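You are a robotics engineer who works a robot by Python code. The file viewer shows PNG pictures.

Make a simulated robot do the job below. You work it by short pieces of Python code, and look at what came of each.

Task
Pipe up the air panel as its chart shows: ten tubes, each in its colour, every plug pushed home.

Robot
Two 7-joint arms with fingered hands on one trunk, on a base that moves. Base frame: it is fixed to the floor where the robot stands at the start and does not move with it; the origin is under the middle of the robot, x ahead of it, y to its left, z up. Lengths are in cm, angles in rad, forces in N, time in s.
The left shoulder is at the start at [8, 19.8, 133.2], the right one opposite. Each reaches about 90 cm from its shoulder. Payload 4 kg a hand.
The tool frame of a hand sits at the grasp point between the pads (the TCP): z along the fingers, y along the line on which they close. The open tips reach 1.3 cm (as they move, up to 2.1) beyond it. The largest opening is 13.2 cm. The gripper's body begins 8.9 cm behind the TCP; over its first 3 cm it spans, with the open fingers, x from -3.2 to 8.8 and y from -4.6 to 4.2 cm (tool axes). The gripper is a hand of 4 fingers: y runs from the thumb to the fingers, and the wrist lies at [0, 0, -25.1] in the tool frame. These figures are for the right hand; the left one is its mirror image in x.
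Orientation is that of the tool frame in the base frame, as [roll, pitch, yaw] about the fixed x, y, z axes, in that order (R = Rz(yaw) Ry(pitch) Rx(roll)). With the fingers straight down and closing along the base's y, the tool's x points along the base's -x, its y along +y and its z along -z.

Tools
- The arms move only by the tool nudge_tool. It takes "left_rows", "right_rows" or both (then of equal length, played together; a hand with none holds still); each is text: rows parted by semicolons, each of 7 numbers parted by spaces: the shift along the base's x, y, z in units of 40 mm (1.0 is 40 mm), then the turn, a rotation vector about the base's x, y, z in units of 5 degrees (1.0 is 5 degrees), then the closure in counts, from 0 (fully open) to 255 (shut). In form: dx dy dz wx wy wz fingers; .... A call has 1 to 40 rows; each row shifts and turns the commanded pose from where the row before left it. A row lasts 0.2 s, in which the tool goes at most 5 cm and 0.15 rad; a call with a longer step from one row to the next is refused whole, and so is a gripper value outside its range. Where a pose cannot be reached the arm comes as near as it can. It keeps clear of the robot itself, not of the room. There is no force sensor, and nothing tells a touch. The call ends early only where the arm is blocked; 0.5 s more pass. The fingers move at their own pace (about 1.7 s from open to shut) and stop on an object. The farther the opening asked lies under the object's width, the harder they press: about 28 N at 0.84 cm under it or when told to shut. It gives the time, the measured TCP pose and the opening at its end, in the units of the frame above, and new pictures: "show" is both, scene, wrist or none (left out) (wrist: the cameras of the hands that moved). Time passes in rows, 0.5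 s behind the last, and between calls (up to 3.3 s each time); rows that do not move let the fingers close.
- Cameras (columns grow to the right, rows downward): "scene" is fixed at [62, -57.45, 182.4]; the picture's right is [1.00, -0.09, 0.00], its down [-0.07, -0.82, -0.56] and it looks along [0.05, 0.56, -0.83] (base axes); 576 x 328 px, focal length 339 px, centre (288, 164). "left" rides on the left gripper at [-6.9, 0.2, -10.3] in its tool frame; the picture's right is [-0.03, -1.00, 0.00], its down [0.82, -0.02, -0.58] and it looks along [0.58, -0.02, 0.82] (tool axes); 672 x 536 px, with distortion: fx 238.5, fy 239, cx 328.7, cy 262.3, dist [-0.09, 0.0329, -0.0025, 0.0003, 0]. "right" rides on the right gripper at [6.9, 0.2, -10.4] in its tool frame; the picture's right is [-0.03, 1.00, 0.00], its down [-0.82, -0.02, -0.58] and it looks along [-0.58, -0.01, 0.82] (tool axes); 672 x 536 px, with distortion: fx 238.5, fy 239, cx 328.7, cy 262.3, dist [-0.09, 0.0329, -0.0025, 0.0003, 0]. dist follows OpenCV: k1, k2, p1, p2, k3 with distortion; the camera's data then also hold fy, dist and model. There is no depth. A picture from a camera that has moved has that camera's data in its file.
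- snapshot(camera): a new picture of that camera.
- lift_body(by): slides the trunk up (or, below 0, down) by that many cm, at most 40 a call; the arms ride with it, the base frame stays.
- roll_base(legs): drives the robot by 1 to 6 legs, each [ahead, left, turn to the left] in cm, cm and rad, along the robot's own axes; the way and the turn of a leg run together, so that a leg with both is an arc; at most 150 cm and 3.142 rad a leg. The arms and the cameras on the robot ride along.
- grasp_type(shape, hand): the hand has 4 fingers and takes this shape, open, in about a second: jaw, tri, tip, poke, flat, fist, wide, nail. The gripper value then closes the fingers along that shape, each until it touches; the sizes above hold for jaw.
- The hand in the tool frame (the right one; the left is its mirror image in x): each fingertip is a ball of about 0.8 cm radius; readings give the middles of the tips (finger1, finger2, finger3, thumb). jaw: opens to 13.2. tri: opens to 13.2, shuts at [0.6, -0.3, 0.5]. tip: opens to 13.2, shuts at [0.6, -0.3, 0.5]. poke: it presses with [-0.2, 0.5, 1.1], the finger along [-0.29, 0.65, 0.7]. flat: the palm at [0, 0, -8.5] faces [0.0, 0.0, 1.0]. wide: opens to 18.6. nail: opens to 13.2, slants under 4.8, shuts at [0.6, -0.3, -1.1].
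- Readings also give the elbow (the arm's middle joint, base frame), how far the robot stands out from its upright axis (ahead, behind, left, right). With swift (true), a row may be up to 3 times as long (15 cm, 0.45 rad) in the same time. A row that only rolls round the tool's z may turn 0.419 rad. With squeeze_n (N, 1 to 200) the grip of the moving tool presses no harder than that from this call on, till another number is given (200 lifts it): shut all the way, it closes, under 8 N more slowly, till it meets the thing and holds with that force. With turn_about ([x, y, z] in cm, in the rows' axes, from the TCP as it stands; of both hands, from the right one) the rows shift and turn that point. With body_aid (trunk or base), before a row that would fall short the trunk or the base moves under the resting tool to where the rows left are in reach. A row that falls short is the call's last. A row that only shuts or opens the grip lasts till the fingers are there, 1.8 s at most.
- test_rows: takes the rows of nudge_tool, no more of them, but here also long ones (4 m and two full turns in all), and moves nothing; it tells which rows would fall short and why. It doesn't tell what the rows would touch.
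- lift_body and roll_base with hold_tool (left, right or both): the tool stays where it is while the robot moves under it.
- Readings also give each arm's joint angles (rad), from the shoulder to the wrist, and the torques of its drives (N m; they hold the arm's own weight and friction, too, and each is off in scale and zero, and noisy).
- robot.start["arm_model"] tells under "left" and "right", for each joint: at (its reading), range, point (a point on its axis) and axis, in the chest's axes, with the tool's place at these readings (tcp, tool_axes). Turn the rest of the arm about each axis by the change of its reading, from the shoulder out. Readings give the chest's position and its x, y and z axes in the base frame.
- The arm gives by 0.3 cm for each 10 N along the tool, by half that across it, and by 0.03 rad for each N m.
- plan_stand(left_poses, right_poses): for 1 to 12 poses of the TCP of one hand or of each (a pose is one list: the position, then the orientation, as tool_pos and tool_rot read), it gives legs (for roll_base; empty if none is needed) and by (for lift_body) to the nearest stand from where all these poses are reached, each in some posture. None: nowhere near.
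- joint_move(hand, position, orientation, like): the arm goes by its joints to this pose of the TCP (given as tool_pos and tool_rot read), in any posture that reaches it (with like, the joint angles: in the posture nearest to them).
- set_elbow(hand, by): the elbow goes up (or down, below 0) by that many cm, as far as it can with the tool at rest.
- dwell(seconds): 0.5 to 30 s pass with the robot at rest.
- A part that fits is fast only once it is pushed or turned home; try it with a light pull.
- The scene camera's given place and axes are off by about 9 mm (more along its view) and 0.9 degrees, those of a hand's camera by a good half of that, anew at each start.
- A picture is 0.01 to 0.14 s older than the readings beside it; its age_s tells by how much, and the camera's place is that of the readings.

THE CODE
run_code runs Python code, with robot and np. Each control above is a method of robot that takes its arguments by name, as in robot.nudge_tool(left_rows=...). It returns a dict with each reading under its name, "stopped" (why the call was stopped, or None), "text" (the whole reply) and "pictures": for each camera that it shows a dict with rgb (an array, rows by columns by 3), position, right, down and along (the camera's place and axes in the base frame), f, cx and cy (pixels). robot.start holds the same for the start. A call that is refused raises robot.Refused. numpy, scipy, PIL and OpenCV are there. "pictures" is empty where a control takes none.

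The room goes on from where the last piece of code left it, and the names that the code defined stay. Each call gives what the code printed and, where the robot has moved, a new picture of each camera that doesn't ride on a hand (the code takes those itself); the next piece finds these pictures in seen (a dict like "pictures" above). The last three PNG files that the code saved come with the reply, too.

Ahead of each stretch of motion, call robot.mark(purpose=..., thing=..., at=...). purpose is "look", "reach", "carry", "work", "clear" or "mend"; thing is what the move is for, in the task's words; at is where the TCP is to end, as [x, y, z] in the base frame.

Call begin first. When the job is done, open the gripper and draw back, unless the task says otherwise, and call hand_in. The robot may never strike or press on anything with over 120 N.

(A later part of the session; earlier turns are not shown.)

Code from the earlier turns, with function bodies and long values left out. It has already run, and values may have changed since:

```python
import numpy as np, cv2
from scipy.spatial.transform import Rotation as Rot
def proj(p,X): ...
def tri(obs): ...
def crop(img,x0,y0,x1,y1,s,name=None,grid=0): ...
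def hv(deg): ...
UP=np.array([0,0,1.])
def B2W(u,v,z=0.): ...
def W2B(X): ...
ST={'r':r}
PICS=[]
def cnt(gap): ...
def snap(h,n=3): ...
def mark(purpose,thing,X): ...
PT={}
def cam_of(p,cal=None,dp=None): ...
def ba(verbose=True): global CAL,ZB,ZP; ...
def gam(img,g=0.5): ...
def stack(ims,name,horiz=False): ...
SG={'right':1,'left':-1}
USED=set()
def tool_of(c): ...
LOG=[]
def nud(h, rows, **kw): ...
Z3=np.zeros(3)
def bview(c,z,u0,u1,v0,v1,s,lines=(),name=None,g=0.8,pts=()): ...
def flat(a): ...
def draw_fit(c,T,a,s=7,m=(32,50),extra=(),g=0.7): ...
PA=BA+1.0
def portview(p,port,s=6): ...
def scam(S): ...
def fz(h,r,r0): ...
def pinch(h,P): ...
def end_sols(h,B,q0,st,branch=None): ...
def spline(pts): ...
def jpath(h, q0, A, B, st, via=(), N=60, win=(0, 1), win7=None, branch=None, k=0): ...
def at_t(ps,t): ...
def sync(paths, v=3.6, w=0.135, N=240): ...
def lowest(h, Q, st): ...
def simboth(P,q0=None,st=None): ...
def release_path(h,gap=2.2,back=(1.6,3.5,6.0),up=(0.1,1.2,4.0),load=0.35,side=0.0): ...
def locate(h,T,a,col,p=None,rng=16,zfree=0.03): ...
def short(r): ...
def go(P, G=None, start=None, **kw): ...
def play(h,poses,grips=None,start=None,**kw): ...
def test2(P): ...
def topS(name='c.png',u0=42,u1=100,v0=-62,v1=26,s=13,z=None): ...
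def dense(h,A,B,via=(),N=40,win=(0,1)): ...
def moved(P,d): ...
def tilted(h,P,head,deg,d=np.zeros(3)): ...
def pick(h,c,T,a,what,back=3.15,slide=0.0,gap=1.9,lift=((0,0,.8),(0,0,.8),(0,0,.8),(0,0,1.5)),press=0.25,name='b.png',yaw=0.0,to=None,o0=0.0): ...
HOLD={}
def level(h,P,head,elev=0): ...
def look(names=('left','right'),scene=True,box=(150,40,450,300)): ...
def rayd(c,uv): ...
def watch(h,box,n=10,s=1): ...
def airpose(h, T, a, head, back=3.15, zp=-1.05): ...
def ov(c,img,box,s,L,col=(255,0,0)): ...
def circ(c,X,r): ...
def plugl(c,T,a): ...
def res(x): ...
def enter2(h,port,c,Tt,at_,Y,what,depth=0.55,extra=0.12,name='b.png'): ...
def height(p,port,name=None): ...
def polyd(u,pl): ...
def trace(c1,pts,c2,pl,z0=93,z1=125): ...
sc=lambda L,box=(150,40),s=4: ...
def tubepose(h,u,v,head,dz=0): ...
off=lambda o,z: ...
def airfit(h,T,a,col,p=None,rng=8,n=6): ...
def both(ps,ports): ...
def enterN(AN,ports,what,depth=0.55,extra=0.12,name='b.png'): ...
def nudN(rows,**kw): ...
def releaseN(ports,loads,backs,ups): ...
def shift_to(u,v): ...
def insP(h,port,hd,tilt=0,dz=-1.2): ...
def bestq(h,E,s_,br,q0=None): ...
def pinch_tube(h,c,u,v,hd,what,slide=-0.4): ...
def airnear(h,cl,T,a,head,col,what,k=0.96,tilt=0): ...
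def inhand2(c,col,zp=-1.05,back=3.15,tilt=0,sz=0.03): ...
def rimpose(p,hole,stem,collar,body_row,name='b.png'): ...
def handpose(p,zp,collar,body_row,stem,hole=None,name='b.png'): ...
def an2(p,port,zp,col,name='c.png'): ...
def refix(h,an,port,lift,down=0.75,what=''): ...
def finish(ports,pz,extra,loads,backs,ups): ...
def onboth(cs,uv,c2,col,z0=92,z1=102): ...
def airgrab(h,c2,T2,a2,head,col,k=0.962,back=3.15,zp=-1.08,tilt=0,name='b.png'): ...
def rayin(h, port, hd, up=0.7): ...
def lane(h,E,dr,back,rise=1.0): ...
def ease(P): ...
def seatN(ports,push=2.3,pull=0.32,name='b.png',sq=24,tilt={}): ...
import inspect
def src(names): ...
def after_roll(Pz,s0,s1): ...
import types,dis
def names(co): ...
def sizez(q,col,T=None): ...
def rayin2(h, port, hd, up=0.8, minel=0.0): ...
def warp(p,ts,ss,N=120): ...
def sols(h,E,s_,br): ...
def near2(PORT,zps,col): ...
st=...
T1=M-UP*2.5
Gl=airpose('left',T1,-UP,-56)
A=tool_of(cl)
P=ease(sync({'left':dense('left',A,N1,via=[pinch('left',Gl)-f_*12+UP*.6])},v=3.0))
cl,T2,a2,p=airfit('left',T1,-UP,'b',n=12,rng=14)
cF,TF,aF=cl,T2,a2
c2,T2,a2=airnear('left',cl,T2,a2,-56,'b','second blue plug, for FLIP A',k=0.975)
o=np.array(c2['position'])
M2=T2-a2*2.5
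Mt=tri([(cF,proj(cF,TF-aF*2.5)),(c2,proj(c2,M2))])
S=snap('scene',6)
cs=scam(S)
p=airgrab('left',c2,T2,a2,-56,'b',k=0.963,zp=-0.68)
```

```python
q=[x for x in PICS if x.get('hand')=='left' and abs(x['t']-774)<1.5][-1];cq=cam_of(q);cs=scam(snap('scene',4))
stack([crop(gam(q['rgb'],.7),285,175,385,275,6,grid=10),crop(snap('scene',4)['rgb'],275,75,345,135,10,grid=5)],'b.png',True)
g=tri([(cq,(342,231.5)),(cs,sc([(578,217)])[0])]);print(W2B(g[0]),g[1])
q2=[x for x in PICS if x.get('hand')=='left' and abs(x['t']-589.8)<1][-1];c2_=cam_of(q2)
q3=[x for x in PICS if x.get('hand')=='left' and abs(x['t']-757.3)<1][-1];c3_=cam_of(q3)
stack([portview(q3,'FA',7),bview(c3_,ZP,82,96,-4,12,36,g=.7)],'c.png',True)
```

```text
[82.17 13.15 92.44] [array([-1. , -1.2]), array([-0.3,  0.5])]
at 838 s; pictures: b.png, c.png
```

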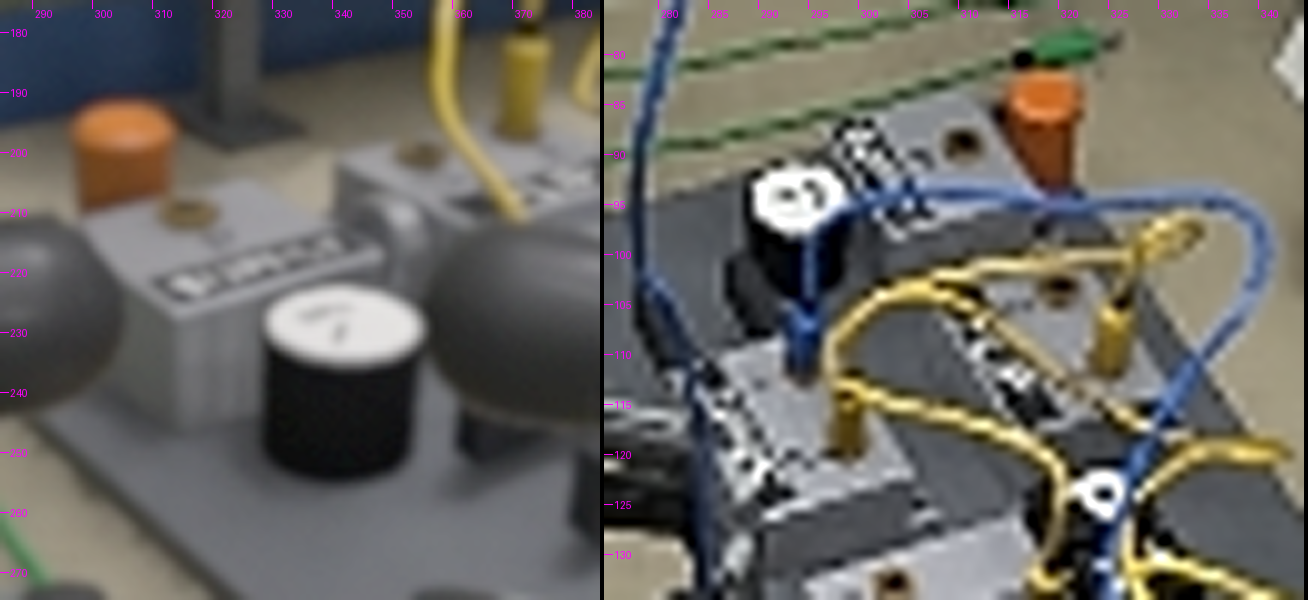

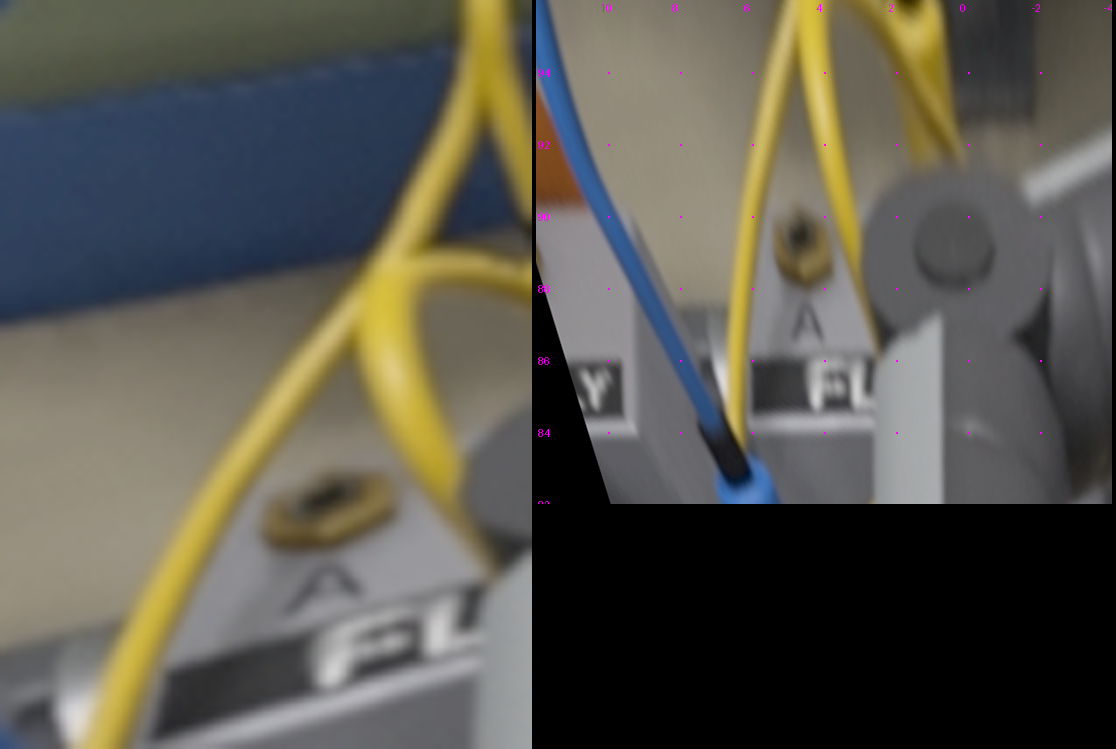

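```python
print(names(simboth.__code__));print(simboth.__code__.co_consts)
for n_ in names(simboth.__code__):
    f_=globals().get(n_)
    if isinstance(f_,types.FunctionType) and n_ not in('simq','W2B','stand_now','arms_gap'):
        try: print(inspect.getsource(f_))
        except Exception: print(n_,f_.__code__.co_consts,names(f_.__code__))
```

```text
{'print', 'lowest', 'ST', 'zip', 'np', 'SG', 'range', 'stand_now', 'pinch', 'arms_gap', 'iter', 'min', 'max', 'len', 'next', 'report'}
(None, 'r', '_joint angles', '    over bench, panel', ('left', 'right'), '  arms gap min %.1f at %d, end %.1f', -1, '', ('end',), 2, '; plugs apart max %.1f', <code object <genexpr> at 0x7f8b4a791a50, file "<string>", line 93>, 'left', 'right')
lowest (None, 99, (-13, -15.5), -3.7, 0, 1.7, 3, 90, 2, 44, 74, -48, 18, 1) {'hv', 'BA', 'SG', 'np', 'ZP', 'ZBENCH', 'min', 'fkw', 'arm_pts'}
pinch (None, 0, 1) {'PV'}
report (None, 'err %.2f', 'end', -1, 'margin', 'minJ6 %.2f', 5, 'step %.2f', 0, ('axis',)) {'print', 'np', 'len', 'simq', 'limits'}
at 838 s; pictures: none, as the robot has not moved
```

```python
def rpose(t):
    r_=min(LOG,key=lambda r:abs(r['t']-t));return np.array(r_['right_tool_pos']),Rot.from_euler('xyz',r_['right_tool_rot']).as_matrix(),r_['t']
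qa=[x for x in PICS if x.get('hand')=='left' and abs(x['t']-753.2)<0.8][-1];qb=q
ims=[]
for qq,box in ((qa,(490,260,630,370)),(qb,(500,240,610,345))):
    cc=cam_of(qq);X,R,t_=rpose(qq['t']);print(qq['t'],t_)
    L_=[[X+R@np.array([x,y,z]) for (y,z) in [(-1,z0),(1,z0)]] for x in(-5.4,) for z0 in (-12,-14,-16)]
    L_+=[[X+R@np.array([x,y,z]) for z in(-12,-16)] for x in (-5.4,-3.4) for y in (-1,1)]
    ims.append(ov(cc,gam(qq['rgb'],.6),box,6,L_))
stack(ims,'b.png',True)
```

```text
753.7 753.7
773.4 773.4
at 838 s; pictures: b.png
```

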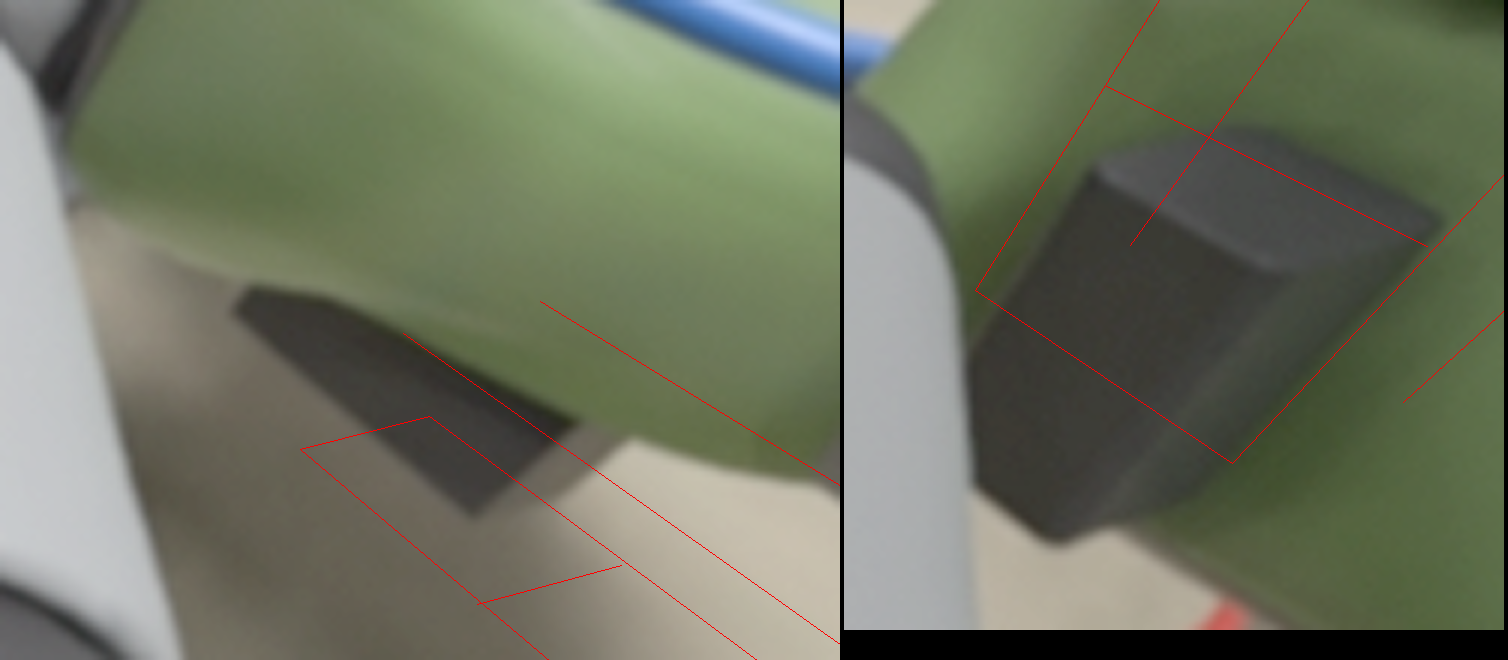

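```python
pR=snap('right',8);cR=cam_of(pR);pL=snap('left',8);cL=cam_of(pL)
print(*sizez(pR,'b'));Tt,at_,rr=inhand2(cR,'b',zp=-0.75);HOLD['right']=(Tt,at_);print(Tt,at_,rr)
Tt,at_,rr=inhand2(cL,'b',zp=-0.68);HOLD['left']=(Tt,at_);print(Tt,at_,rr)
stack([draw_fit(c_,tool_of(c_)[0]+tool_of(c_)[1]@HOLD[h][0],tool_of(c_)[1]@HOLD[h][1],s=6,m=(40,50)) for h,c_ in (('left',cL),('right',cR))],'b.png',True)
qR=np.array(ST['r']['right_joint angles']);qL=np.array(ST['r']['left_joint angles']);AL,AR=tool_of(cL),tool_of(cR)
EL,drL=rayin2('left','FA',-42,minel=2.0);ER,drR=rayin2('right','A1',-35,minel=0)
NL,vL=lane('left',EL,drL,15,rise=1.7);NR,vR=lane('right',ER,drR,7,rise=1.6)
pl=jpath('left',qL,AL,EL,st,via=[B2W(69,1,98.3),B2W(71,11,99.3),B2W(75.5,15,99.3)]+vL,win=(0,.5),N=240)
pr=jpath('right',qR,AR,ER,st,via=[B2W(66,-7.5,121),B2W(68.5,-6,107),pinch('right',NR)+UP*1.2,vR[1],vR[2]],win=(0,.72),N=240)
P=ease(sync({'left':pl,'right':pr},v=3.0,w=0.125));qe=simboth(P)
for a_,b_ in zip(P['left'],P['right']): print(W2B(pinch('left',a_)),W2B(pinch('right',b_)),'%.0f'%np.linalg.norm(pinch('left',a_)-pinch('right',b_)))
ok=test2(P)
```

```text
[-1.63 -0.04 -1.07] [-1.    0.04 -0.01] [-0.04  0.18 -0.29 -0.04 -0.04  0.01]
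[-5.05  0.07 -0.89] [-1.    0.04 -0.04] [-0.12 -0.09 -0.38  0.08 -0.19  0.05]
[ 4.87  0.13 -0.65] [1.   0.04 0.01] [ 0.24  0.46 -0.06  0.    0.    0.07]
 left 17 err 0.00 end [-0.04  0.27  0.22  1.07  1.73 -0.78  0.27] margin [1.52 0.75 0.67 0.83 1.12 2.06 2.58] minJ6 0.70 step 0.09
    over bench, panel [5.7 0.7]
 right 17 err 0.02 end [-0.57 -0.04  0.33  1.33  1.2   1.37 -0.41] margin [1.08 0.83 0.22 0.82 1.65 0.32 0.67] minJ6 1.37 step 0.20
    over bench, panel [5.5 0.9]
  arms gap min 5.9 at 16, end 5.9; plugs apart max 33.7
[68.65 -6.99 97.32] [ 64.47  -7.86 130.73] 34
[68.61 -4.2  97.68] [ 64.88  -7.8  128.08] 31
[68.73 -1.41 98.02] [ 65.29  -7.71 125.41] 28
[69.05  1.36 98.34] [ 65.72  -7.59 122.74] 26
[69.48  4.11 98.69] [ 66.14  -7.45 120.13] 25
[69.97  6.85 99.02] [ 66.54  -7.24 117.55] 24
[70.59  9.58 99.26] [ 66.96  -6.96 114.88] 23
[71.59 12.18 99.3 ] [ 67.41  -6.64 112.2 ] 23
[73.5  14.25 99.3 ] [ 67.82  -6.36 110.02] 24
[75.82 14.89 99.29] [ 68.42  -6.04 107.34] 24
[78.12 13.71 99.01] [ 69.13  -5.64 104.57] 22
[80.49 12.21 98.66] [ 69.96  -5.24 101.99] 21
[82.81 10.57 98.53] [71.04 -5.19 99.94] 20
[84.89  8.7  98.5 ] [72.91 -6.34 99.  ] 19
[86.91  6.91 98.31] [75.12 -7.92 98.25] 19
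[88.    5.93 97.37] [76.31 -8.72 97.45] 19
[88.62  5.4  96.85] [76.96 -9.15 97.02] 19
['every row is in reach']
at 838 s; pictures: scene, b.png
```

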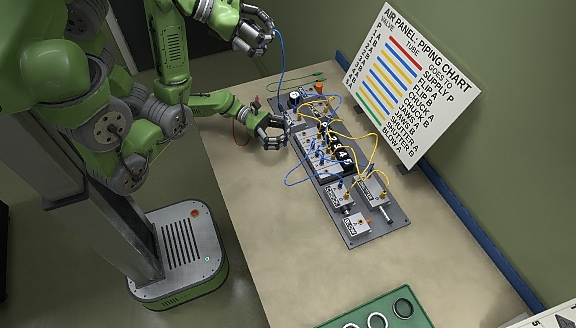

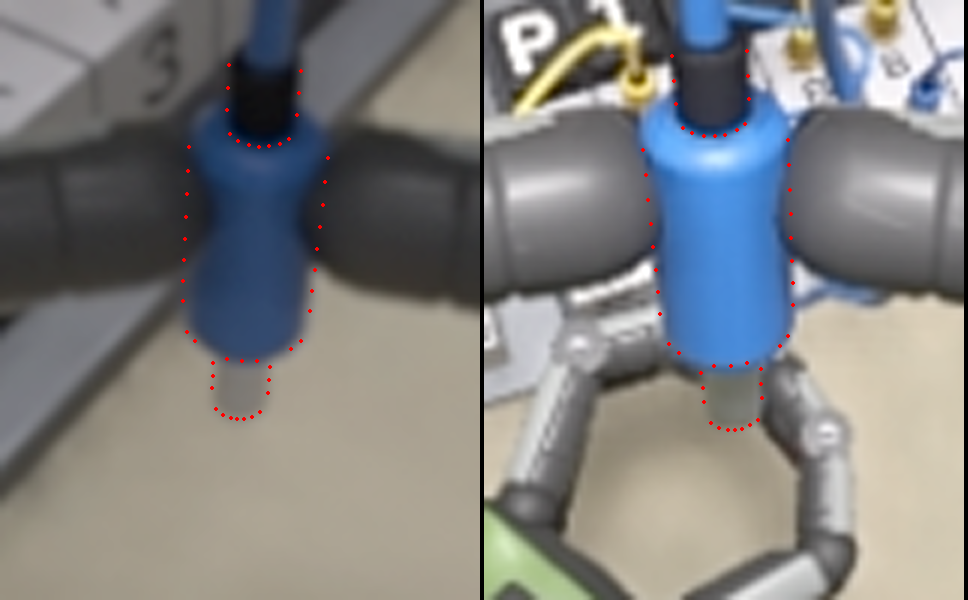

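```python
pL2=snap('left',8);print(pL['t'],pL2['t'],ST['r']['left_fingertips'])
hist=[x for x in PICS if x.get('hand')=='left'][-3:]
stack([crop(gam(x['rgb'],.6),300,255,358,335,6) for x in hist],'b.png',True)
```

```text
834.1 834.1 [[-1.84, 0.57, -0.99], [1.8, 1.2, -1.07], [1.82, -1.22, -1.08], [-1.96, -0.9, -1.01]]
at 838 s; pictures: b.png
```

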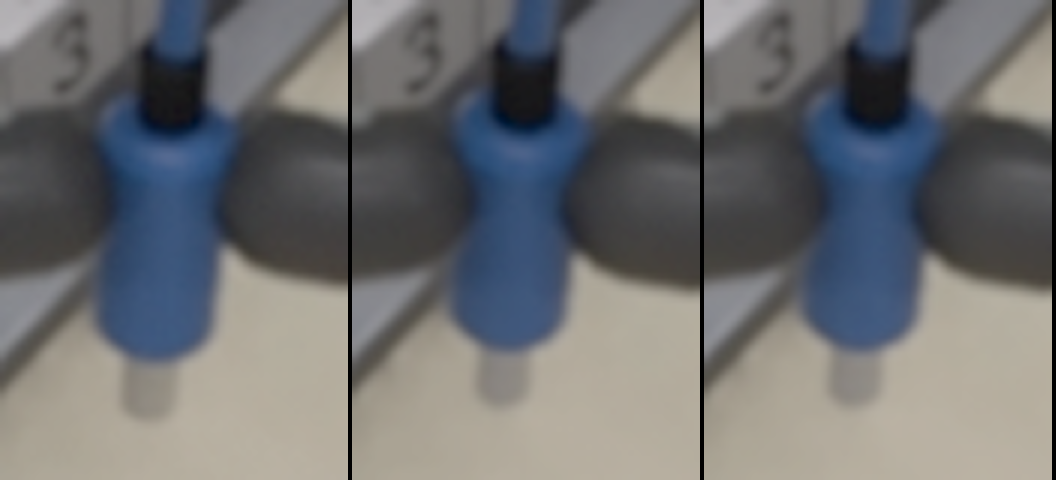

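```python
ST['r']=robot.dwell(seconds=3);pL3=snap('left',8);print(ST['r']['left_fingertips'],ST['r']['left_finger_gap'])
stack([crop(gam(x['rgb'],.6),300,255,358,335,6) for x in (pL2,pL3)],'b.png',True)
cL=cam_of(pL3);Tt,at_,rr=inhand2(cL,'b',zp=-0.52);print(Tt,at_,rr)
```

```text
[[-1.84, 0.57, -0.99], [1.8, 1.2, -1.07], [1.76, -1.15, -1.19], [-1.89, -0.83, -1.02]] 0.13
[ 5.01  0.13 -0.54] [ 1.    0.04 -0.01] [ 0.2   0.41 -0.12  0.04 -0.08  0.08]
at 841 s; pictures: scene, b.png
```

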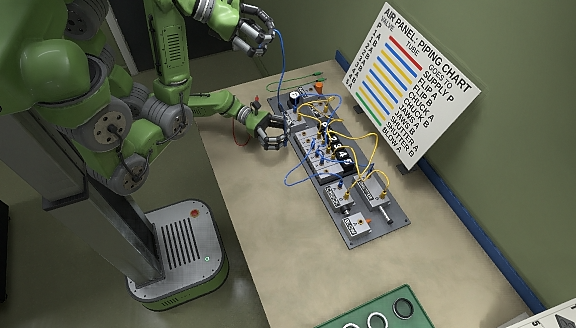

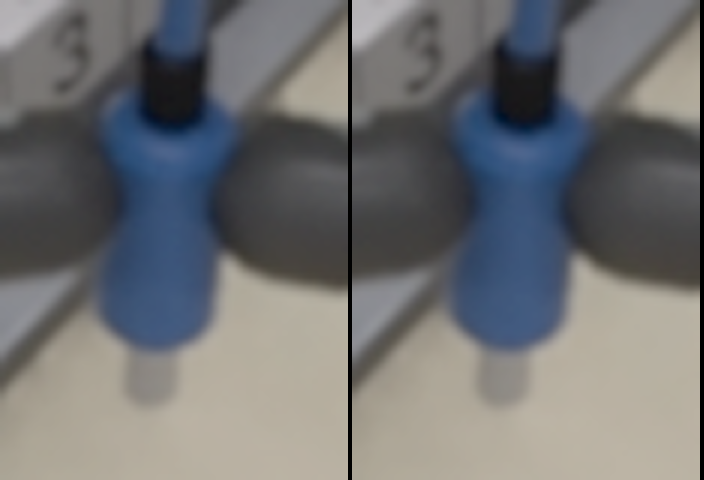

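```python
sel=[]
for i,x in enumerate(PICS):
    if x.get('hand') in('left','right') and x['t']<600:
        X,R=tool_of(cam_of(x));h=x['hand'];tipw=X+R@np.array([-SG[h]*5,0,-.8])
        d_={k_:np.linalg.norm((tipw-v_)[:2])+abs(tipw[2]-v_[2]-.8) for k_,v_ in PT.items()};k_=min(d_,key=d_.get)
        r_=min(LOG,key=lambda r:abs(r['t']-x['t']))
        if d_[k_]<1.6 and abs(R[2,2])<.3 and r_[h+'_finger_gap']<.8 and k_ not in [s_[0] for s_ in sel]: sel.append((k_,h,x,r_[h+'_finger_gap']))
print([(s_[0],s_[1],s_[3]) for s_ in sel])
stack([crop(gam(s_[2]['rgb'],.6),310,258,352,330,4) for s_ in sel if s_[1]=='left']+[crop(gam(pL3['rgb'],.6),310,258,352,330,4)],'b.png',True)
```

```text
[('B2', 'right', 0.53), ('CB', 'right', 0.41), ('JB', 'left', 0.17), ('B3', 'right', 0.27), ('B4', 'left', 0.24), ('SB', 'right', 0.26), ('SA', 'left', 0.23), ('A4', 'right', 0.5), ('B1', 'right', 0.3), ('FB', 'left', 0.01)]
at 841 s; pictures: b.png
```

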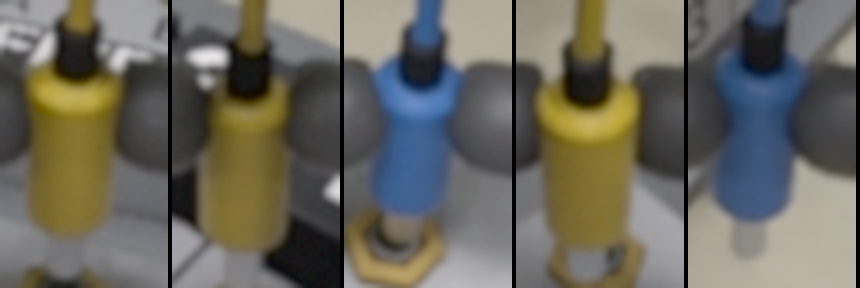

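```python
X,R=tool_of(cL);f_=flat(R[:,2]);N1=(X+f_*.17,R)
mark('mend','second blue plug, for FLIP A',N1[0])
play('left',[(X,R),(X,R),N1,N1],[cnt(1.9)]*4,start=(X,R))
ST['r']=robot.dwell(seconds=6)
fr=watch('left',(295,240,365,345),n=6,s=2)
c2,T2,a2,p2=airfit('left',T2,a2,'b',n=14,rng=14);X,R=tool_of(c2);o=np.array(c2['position']);M2=T2-a2*2.5
for k_ in (.963,1): T3=o+(M2-o)*k_+a2*2.5;print(k_,W2B(T3),'pinch point in tool',R.T@(T3-a2*3.15-X),R.T@a2)
draw_fit(c2,T2,a2,s=6).save('c.png')
```

```text
left t 843.0 at [ 69.48 -10.92  98.71] err [-0.02 -0.09  0.02] 0.2 deg gap 1.92 q [-0.4  -0.21  0.38  1.51  1.49 -0.69  0.44]
0.963 [68.74 -9.8  93.66] pinch point in tool [ 1.73 -0.05 -0.92] [ 1.    0.01 -0.03]
1 [ 68.95 -10.12  93.28] pinch point in tool [ 2.09 -0.06 -0.52] [ 1.    0.01 -0.03]
at 849 s; pictures: scene, b.png, c.png
```

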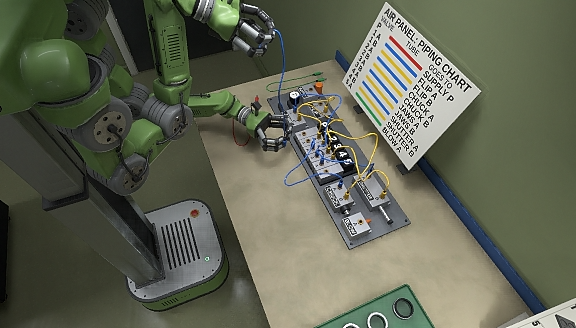

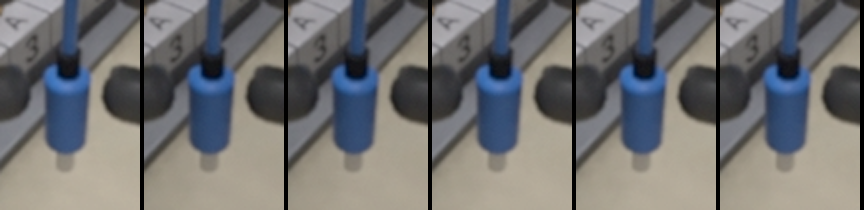

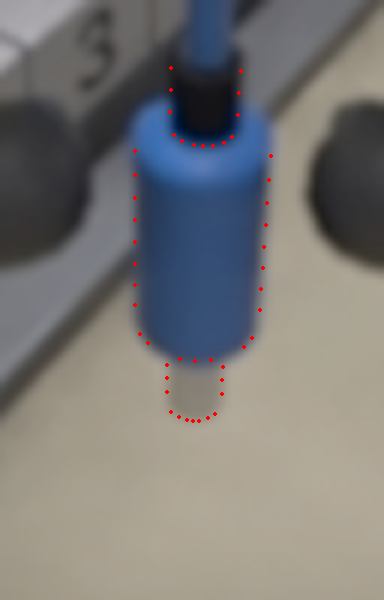

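```python
r=nud('left',[(Z3,Z3,255)]*3,squeeze_n=5);p1=snap('left',4)
ST['r']=robot.dwell(seconds=2);pL=snap('left',8);cL=cam_of(pL);print(ST['r']['left_fingertips'],ST['r']['left_finger_gap'],*sizez(pL,'b'))
stack([crop(gam(x['rgb'],.6),295,205,363,340,4) for x in (pL3,p1,pL)],'b.png',True)
```

```text
left t 850.6 None at B [ 69.47 -10.9   98.71] gap 0.31 tq [1.27, 9.4, 9.11, 7.51, 0.65, 0.37, 0.04]
[[-1.73, 0.68, -1.03], [1.71, 1.22, -1.12], [1.76, -1.22, -1.06], [-1.83, -0.92, -0.98]] 0.27 [ 1.96  0.   -0.75] [ 1.    0.06 -0.07] [ 0.09  0.27 -0.22  0.08 -0.17  0.09]
at 853 s; pictures: scene, b.png
```

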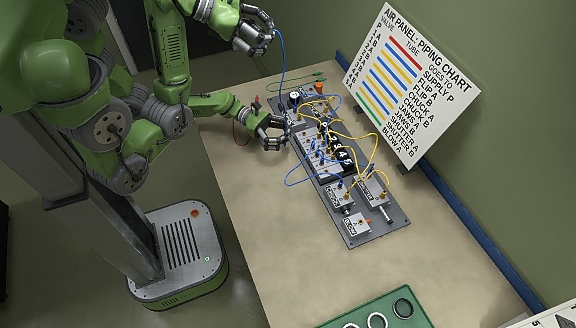

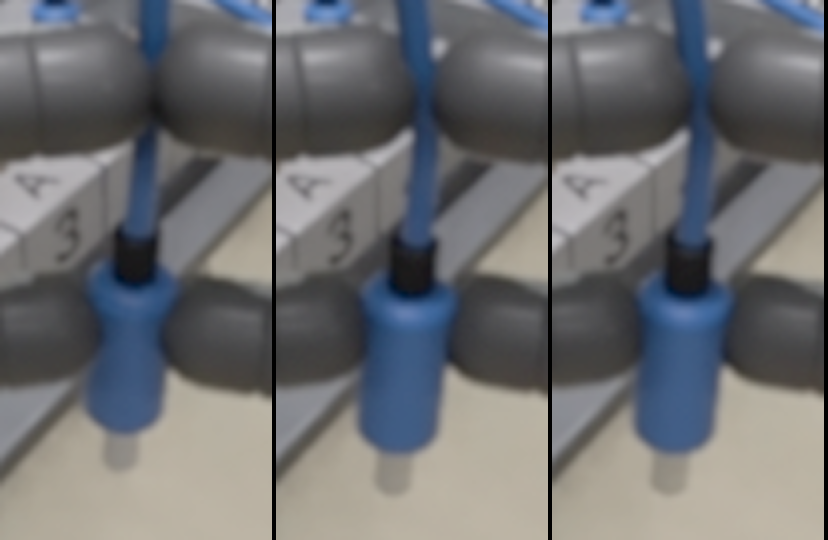

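```python
Tt,at_,rr=inhand2(cL,'b',zp=-0.92);HOLD['left']=(Tt,at_);print(Tt,at_,rr)
pR=snap('right',6);cR=cam_of(pR);Tt,at_,rr=inhand2(cR,'b',zp=-0.8);HOLD['right']=(Tt,at_);print(Tt,at_,rr)
qR=np.array(ST['r']['right_joint angles']);qL=np.array(ST['r']['left_joint angles']);AL,AR=tool_of(cL),tool_of(cR)
EL,drL=rayin2('left','FA',-42,minel=1.0);ER,drR=rayin2('right','A1',-35,minel=0)
NL,vL=lane('left',EL,drL,15,rise=1.8);NR,vR=lane('right',ER,drR,7,rise=1.6);lft=hv(PA-42+90);vL[0]=vL[0]+lft*.9;vL[1]=vL[1]+lft*.7
pl=jpath('left',qL,AL,EL,st,via=[B2W(69,1,98.5),B2W(71,11,99.5),B2W(75.8,15.5,99.5)]+vL,win=(0,.5),N=240)
pr=jpath('right',qR,AR,ER,st,via=[B2W(66,-8.5,121),B2W(68.5,-7.5,107),pinch('right',NR)+UP*1.2,vR[1],vR[2]],win=(0,.72),N=240)
P=ease(sync({'left':pl,'right':warp(pr,[0,.45,1],[0,.38,1],240)},v=3.0,w=0.125));qe=simboth(P)
print(['%.0f'%np.linalg.norm(pinch('left',a_)-pinch('right',b_)) for a_,b_ in zip(P['left'],P['right'])])
if test2(P):
    mark('carry','blue tube for 1A to FLIP A',EL[0]);go(P,start={'left':AL,'right':AR})
    PORT={'left':'FA','right':'A1'};ps,AN=near2(PORT,{'left':-0.92,'right':-0.8},'b')
```

```text
[ 4.94  0.18 -1.1 ] [ 1.    0.05 -0.06] [ 0.14  0.34 -0.16  0.02 -0.08  0.09]
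[-5.    0.09 -0.92] [-1.    0.04 -0.03] [-0.08 -0.24 -0.36  0.08 -0.24  0.05]
 left 18 err 0.00 end [-0.05  0.3   0.19  1.05  1.78 -0.78  0.23] margin [1.52 0.75 0.65 0.83 1.07 2.07 2.6 ] minJ6 0.70 step 0.09
    over bench, panel [5.6 0.6]
 right 18 err 0.02 end [-0.57 -0.03  0.33  1.32  1.2   1.37 -0.4 ] margin [1.11 0.83 0.21 0.82 1.65 0.31 0.65] minJ6 1.37 step 0.22
    over bench, panel [5.4 0.8]
  arms gap min 5.9 at 17, end 5.9; plugs apart max 34.1
['34', '32', '30', '28', '27', '26', '26', '26', '27', '27', '25', '24', '22', '21', '20', '19', '19', '19']
['every row is in reach']
left t 856.8 at [89.87  4.47 98.75] err [ 0.1  -0.07  0.07] 0.3 deg gap 0.27 q [-0.04  0.29  0.2   1.06  1.78 -0.78  0.24]
right t 856.8 at [77.5  -9.68 98.78] err [-0.27  0.1   0.01] 0.3 deg gap 0.46 q [-0.58 -0.06  0.38  1.3   1.2   1.38 -0.4 ]
tip in tool [ 4.96  0.17 -1.09] axis [ 1.    0.05 -0.05] res None
 port seen [ 0.11 -0.1 ] 0.84 others [] | tip-port fwd -0.61 left 0.21 up 0.74 | lean fwd -4.0 left -0.3
tip in tool [-5.    0.08 -0.85] axis [-1.    0.04 -0.02] res None
 port seen [-0.13  0.2 ] 0.86 others [array([-0.05,  0.09])] | tip-port fwd -0.78 left 0.03 up 0.78 | lean fwd -1.1 left 0.2
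at 857 s; pictures: scene, c.png, b.png, a.png
```

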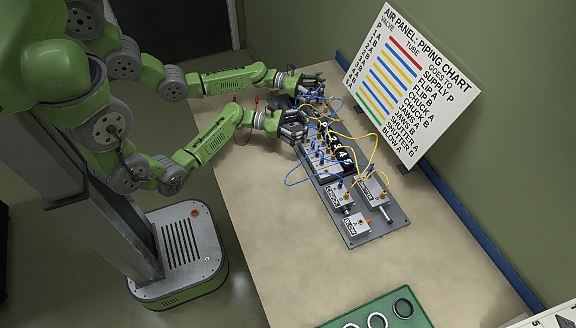

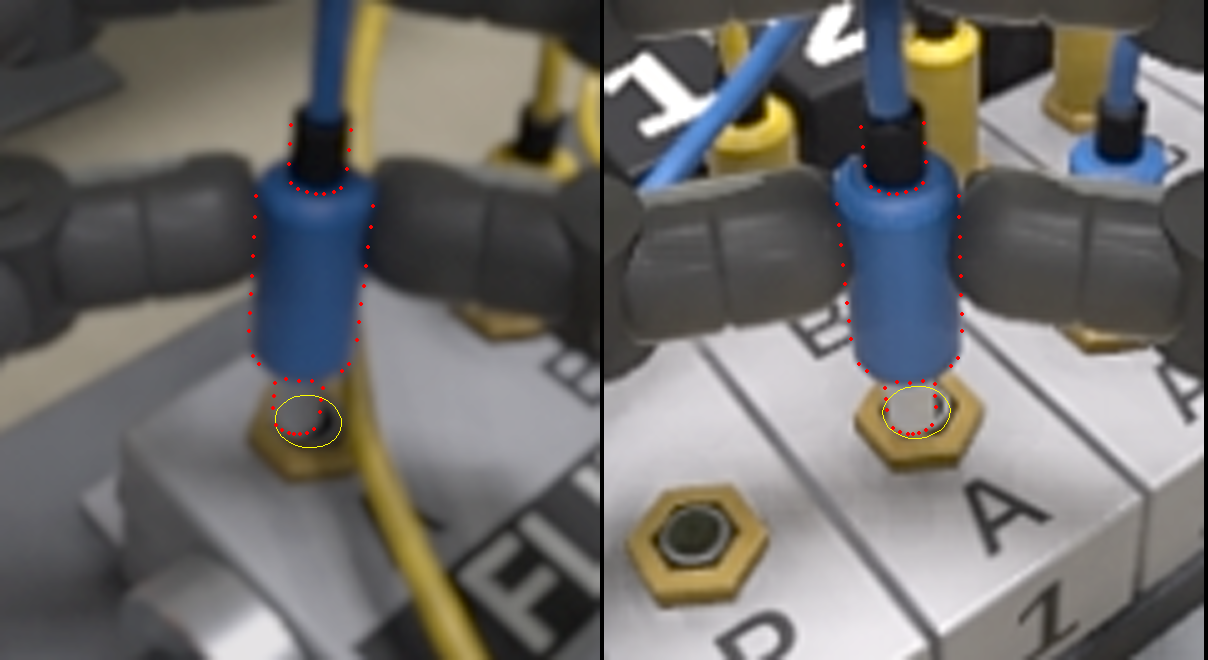

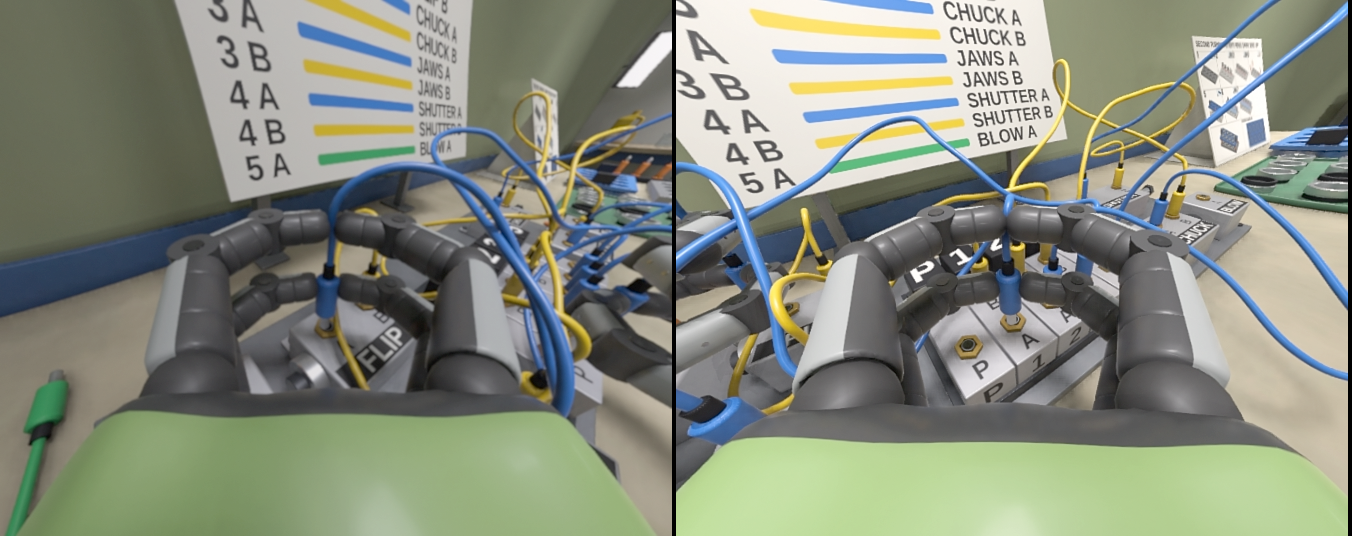

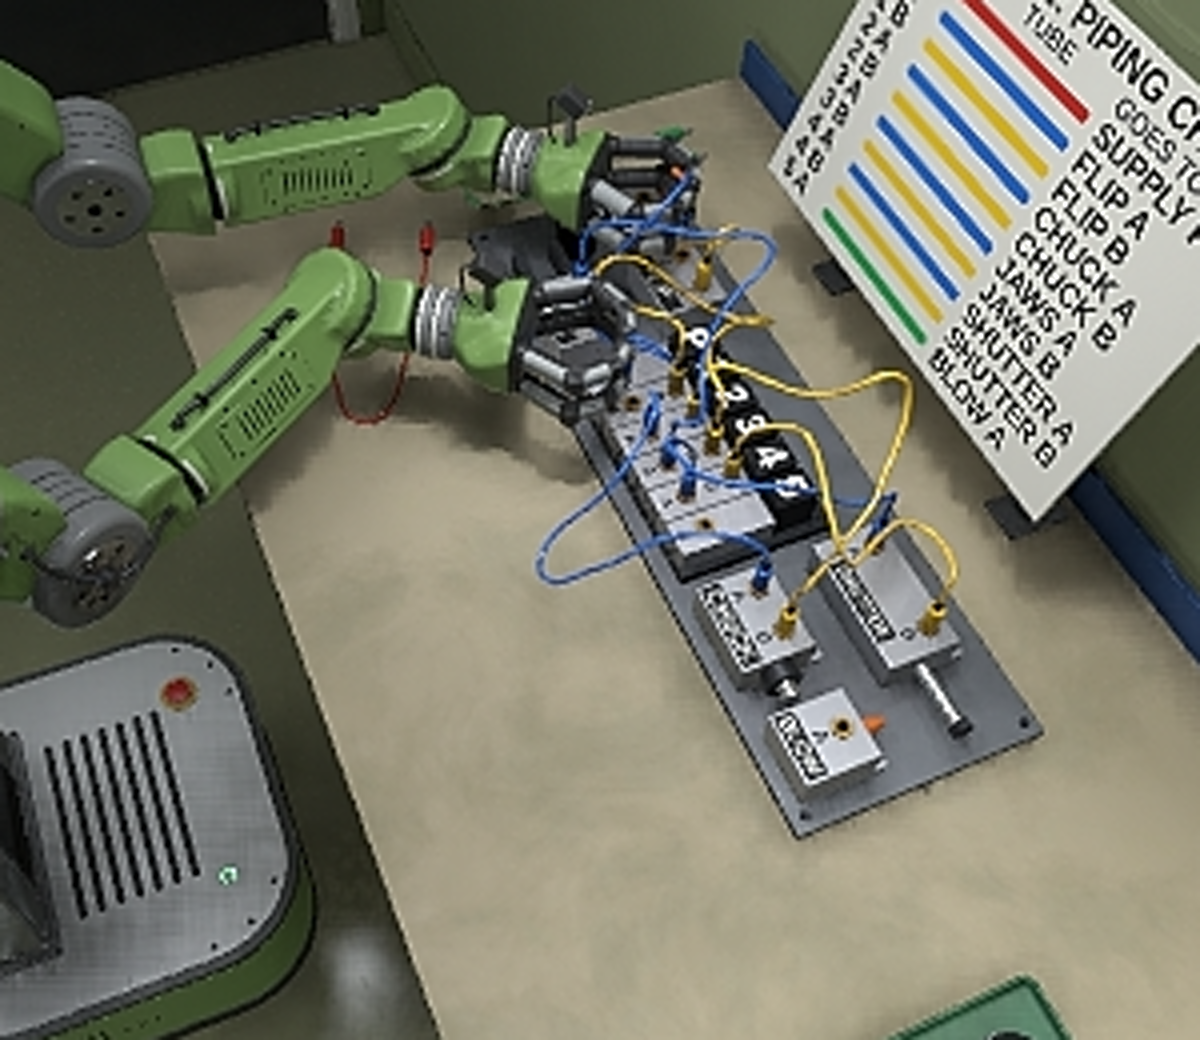

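```python
pe=enterN(AN,PORT,'blue plugs into 1A and FLIP A',extra=0.1,depth=0.6)
pp={h:snap(h,10) for h in PORT}
stack([crop(gam(pp['left']['rgb'],.5),303,298,348,343,13,grid=5),crop(gam(pp['right']['rgb'],.8),313,298,358,343,13,grid=5)],'c.png',True)
```

```text
left t 858.2 at [90.2   4.01 97.63] err [-0.03  0.05  0.33] 0.2 deg gap 0.26 q [-0.06  0.32  0.16  1.02  1.83 -0.76  0.16]
right t 858.2 at [ 78.39 -10.15  97.55] err [ 0.12 -0.16  0.19] 0.1 deg gap 0.46 q [-0.56 -0.03  0.35  1.25  1.19  1.35 -0.35]
left force [-3.05  1.26 -2.62]  tip-port [-0.09 -0.03 -0.5 ]
right force [ 1.31 -0.24 -3.03]  tip-port [ 0.07 -0.14 -0.42]
at 858 s; pictures: scene, b.png, c.png
```

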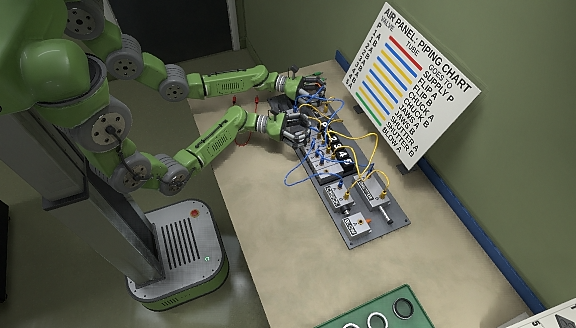

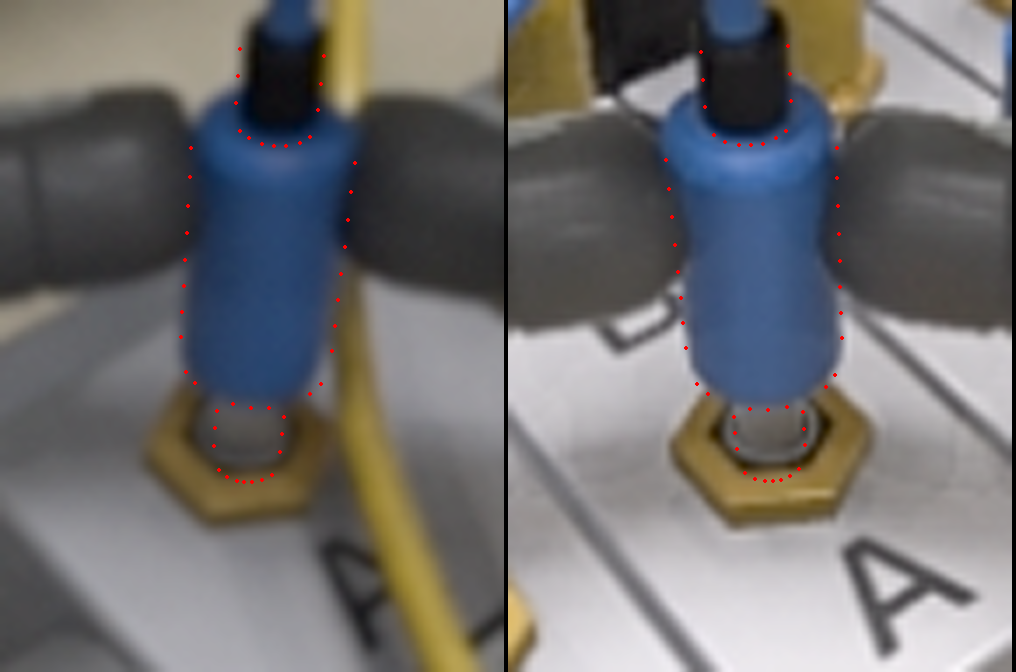

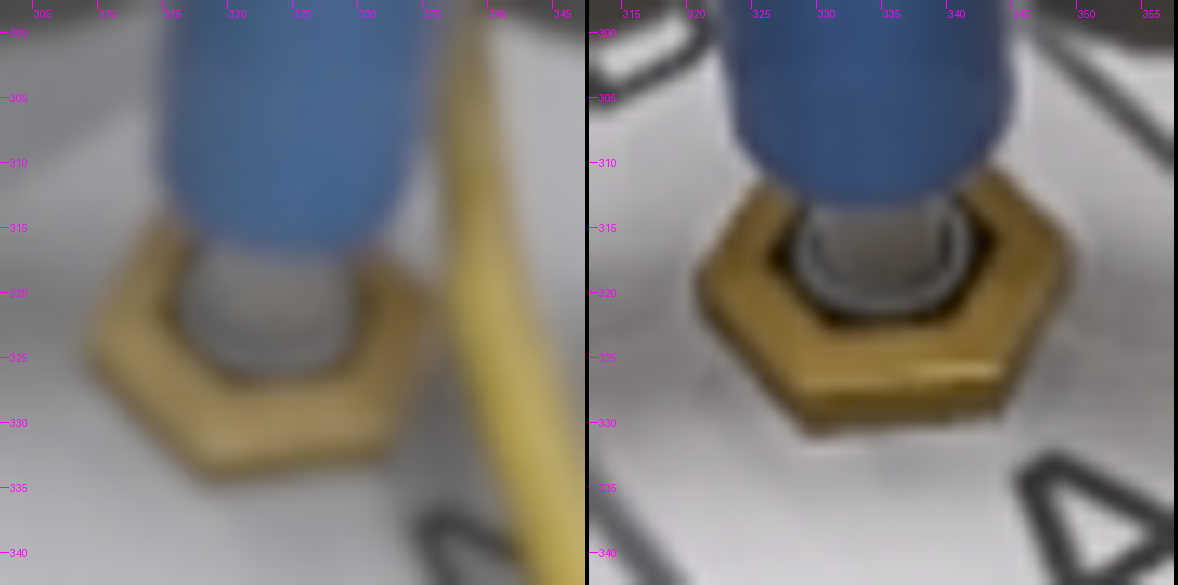

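```python
pz=seatN(PORT,push=2.25,pull=0.3,tilt={'left':3.5})
```

```text
left push force [ -2.25   0.28 -18.22] went 0.73 give 1.52
right push force [ -1.44   3.17 -20.73] went 0.99 give 1.26
left pull force [-1.63  1.97  5.26] rose 0.15
right pull force [-3.1  -0.21  1.99] rose 0.15
at 861 s; pictures: scene, b.png
```

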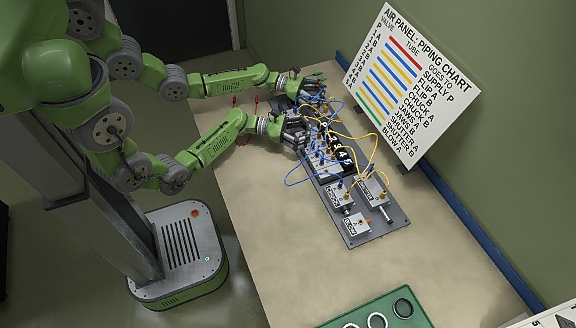

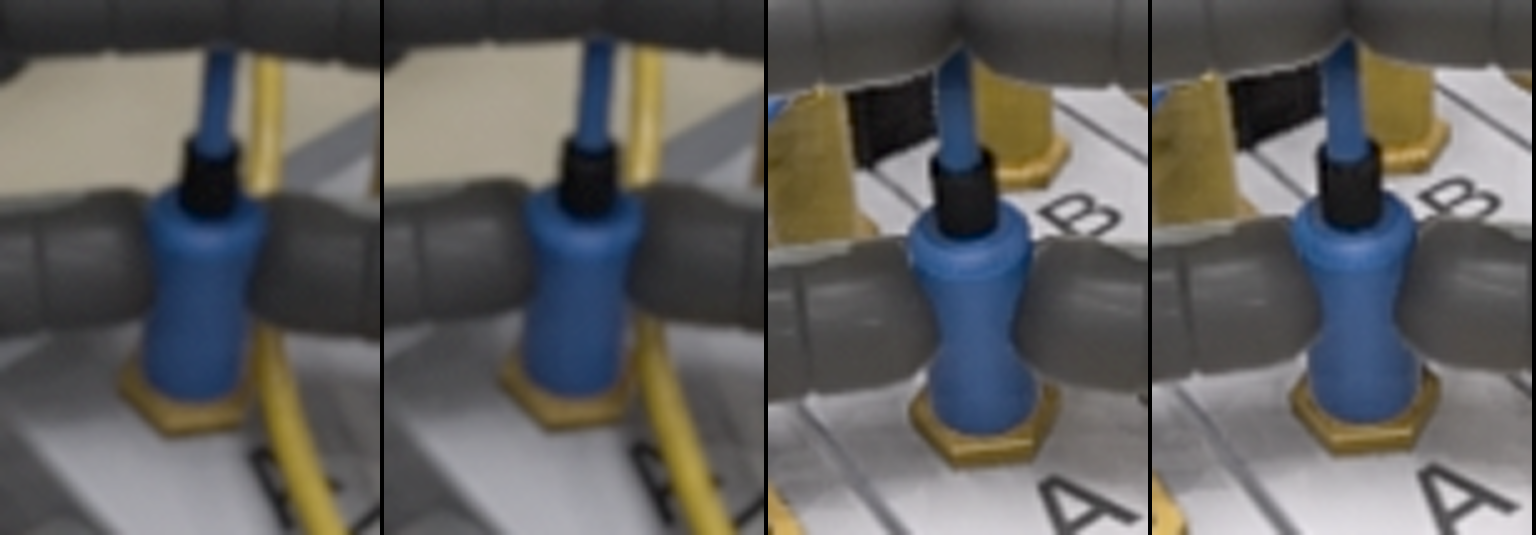

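```python
r=nudN({'right':[(UP*.17,Z3,255)],'left':[(Z3,Z3,255)]});print(fz('right',r,ST['r0']),fz('left',r,ST['r0']))
pq={h:snap(h,2) for h in PORT};dz_={h:tool_of(cam_of(pq[h]))[0][2]-tool_of(cam_of(pz[h]))[0][2] for h in PORT};print(dz_)
if max(dz_.values())<0.3:
    P={};S_={};G_={}
    S_['left'],P['left'],G_['left']=release_path('left',back=(1.6,4,7.5,11),up=(0.1,1.0,2.4,3.2),load=.25,side=1.6)
    S_['right'],P['right'],G_['right']=release_path('right',back=(1.6,3.8,6,8),up=(0.1,0.9,2,2.8),load=.25)
    USED|={'FA','A1'};mark('clear','blue tube in 1A and FLIP A',P['left'][-1][0]);go(P,G_,start=S_,squeeze_n=5);ps=look()
    stack([portview(pq[h],PORT[h],5) for h in PORT]+[portview(ps[h],PORT[h],5) for h in PORT],'c.png',True)
```

```text
[-2.71 -0.87  7.33] [-0.63  1.77  7.38]
{'left': np.float64(-0.1426654897716162), 'right': np.float64(0.03474423267461191)}
left t 864.4 at [ 83.06  12.17 100.1 ] err [ 0.   -0.12  0.28] 0.2 deg gap 2.26 q [ 0.14 -0.02  0.39  1.34  1.63 -1.02  0.57]
right t 864.4 at [71.59 -5.85 99.46] err [-0.12 -0.16  0.1 ] 0.2 deg gap 2.24 q [-0.76 -0.16  0.42  1.38  1.11  1.61 -0.52]
at 864 s; pictures: scene, b.png, a.png, c.png
```

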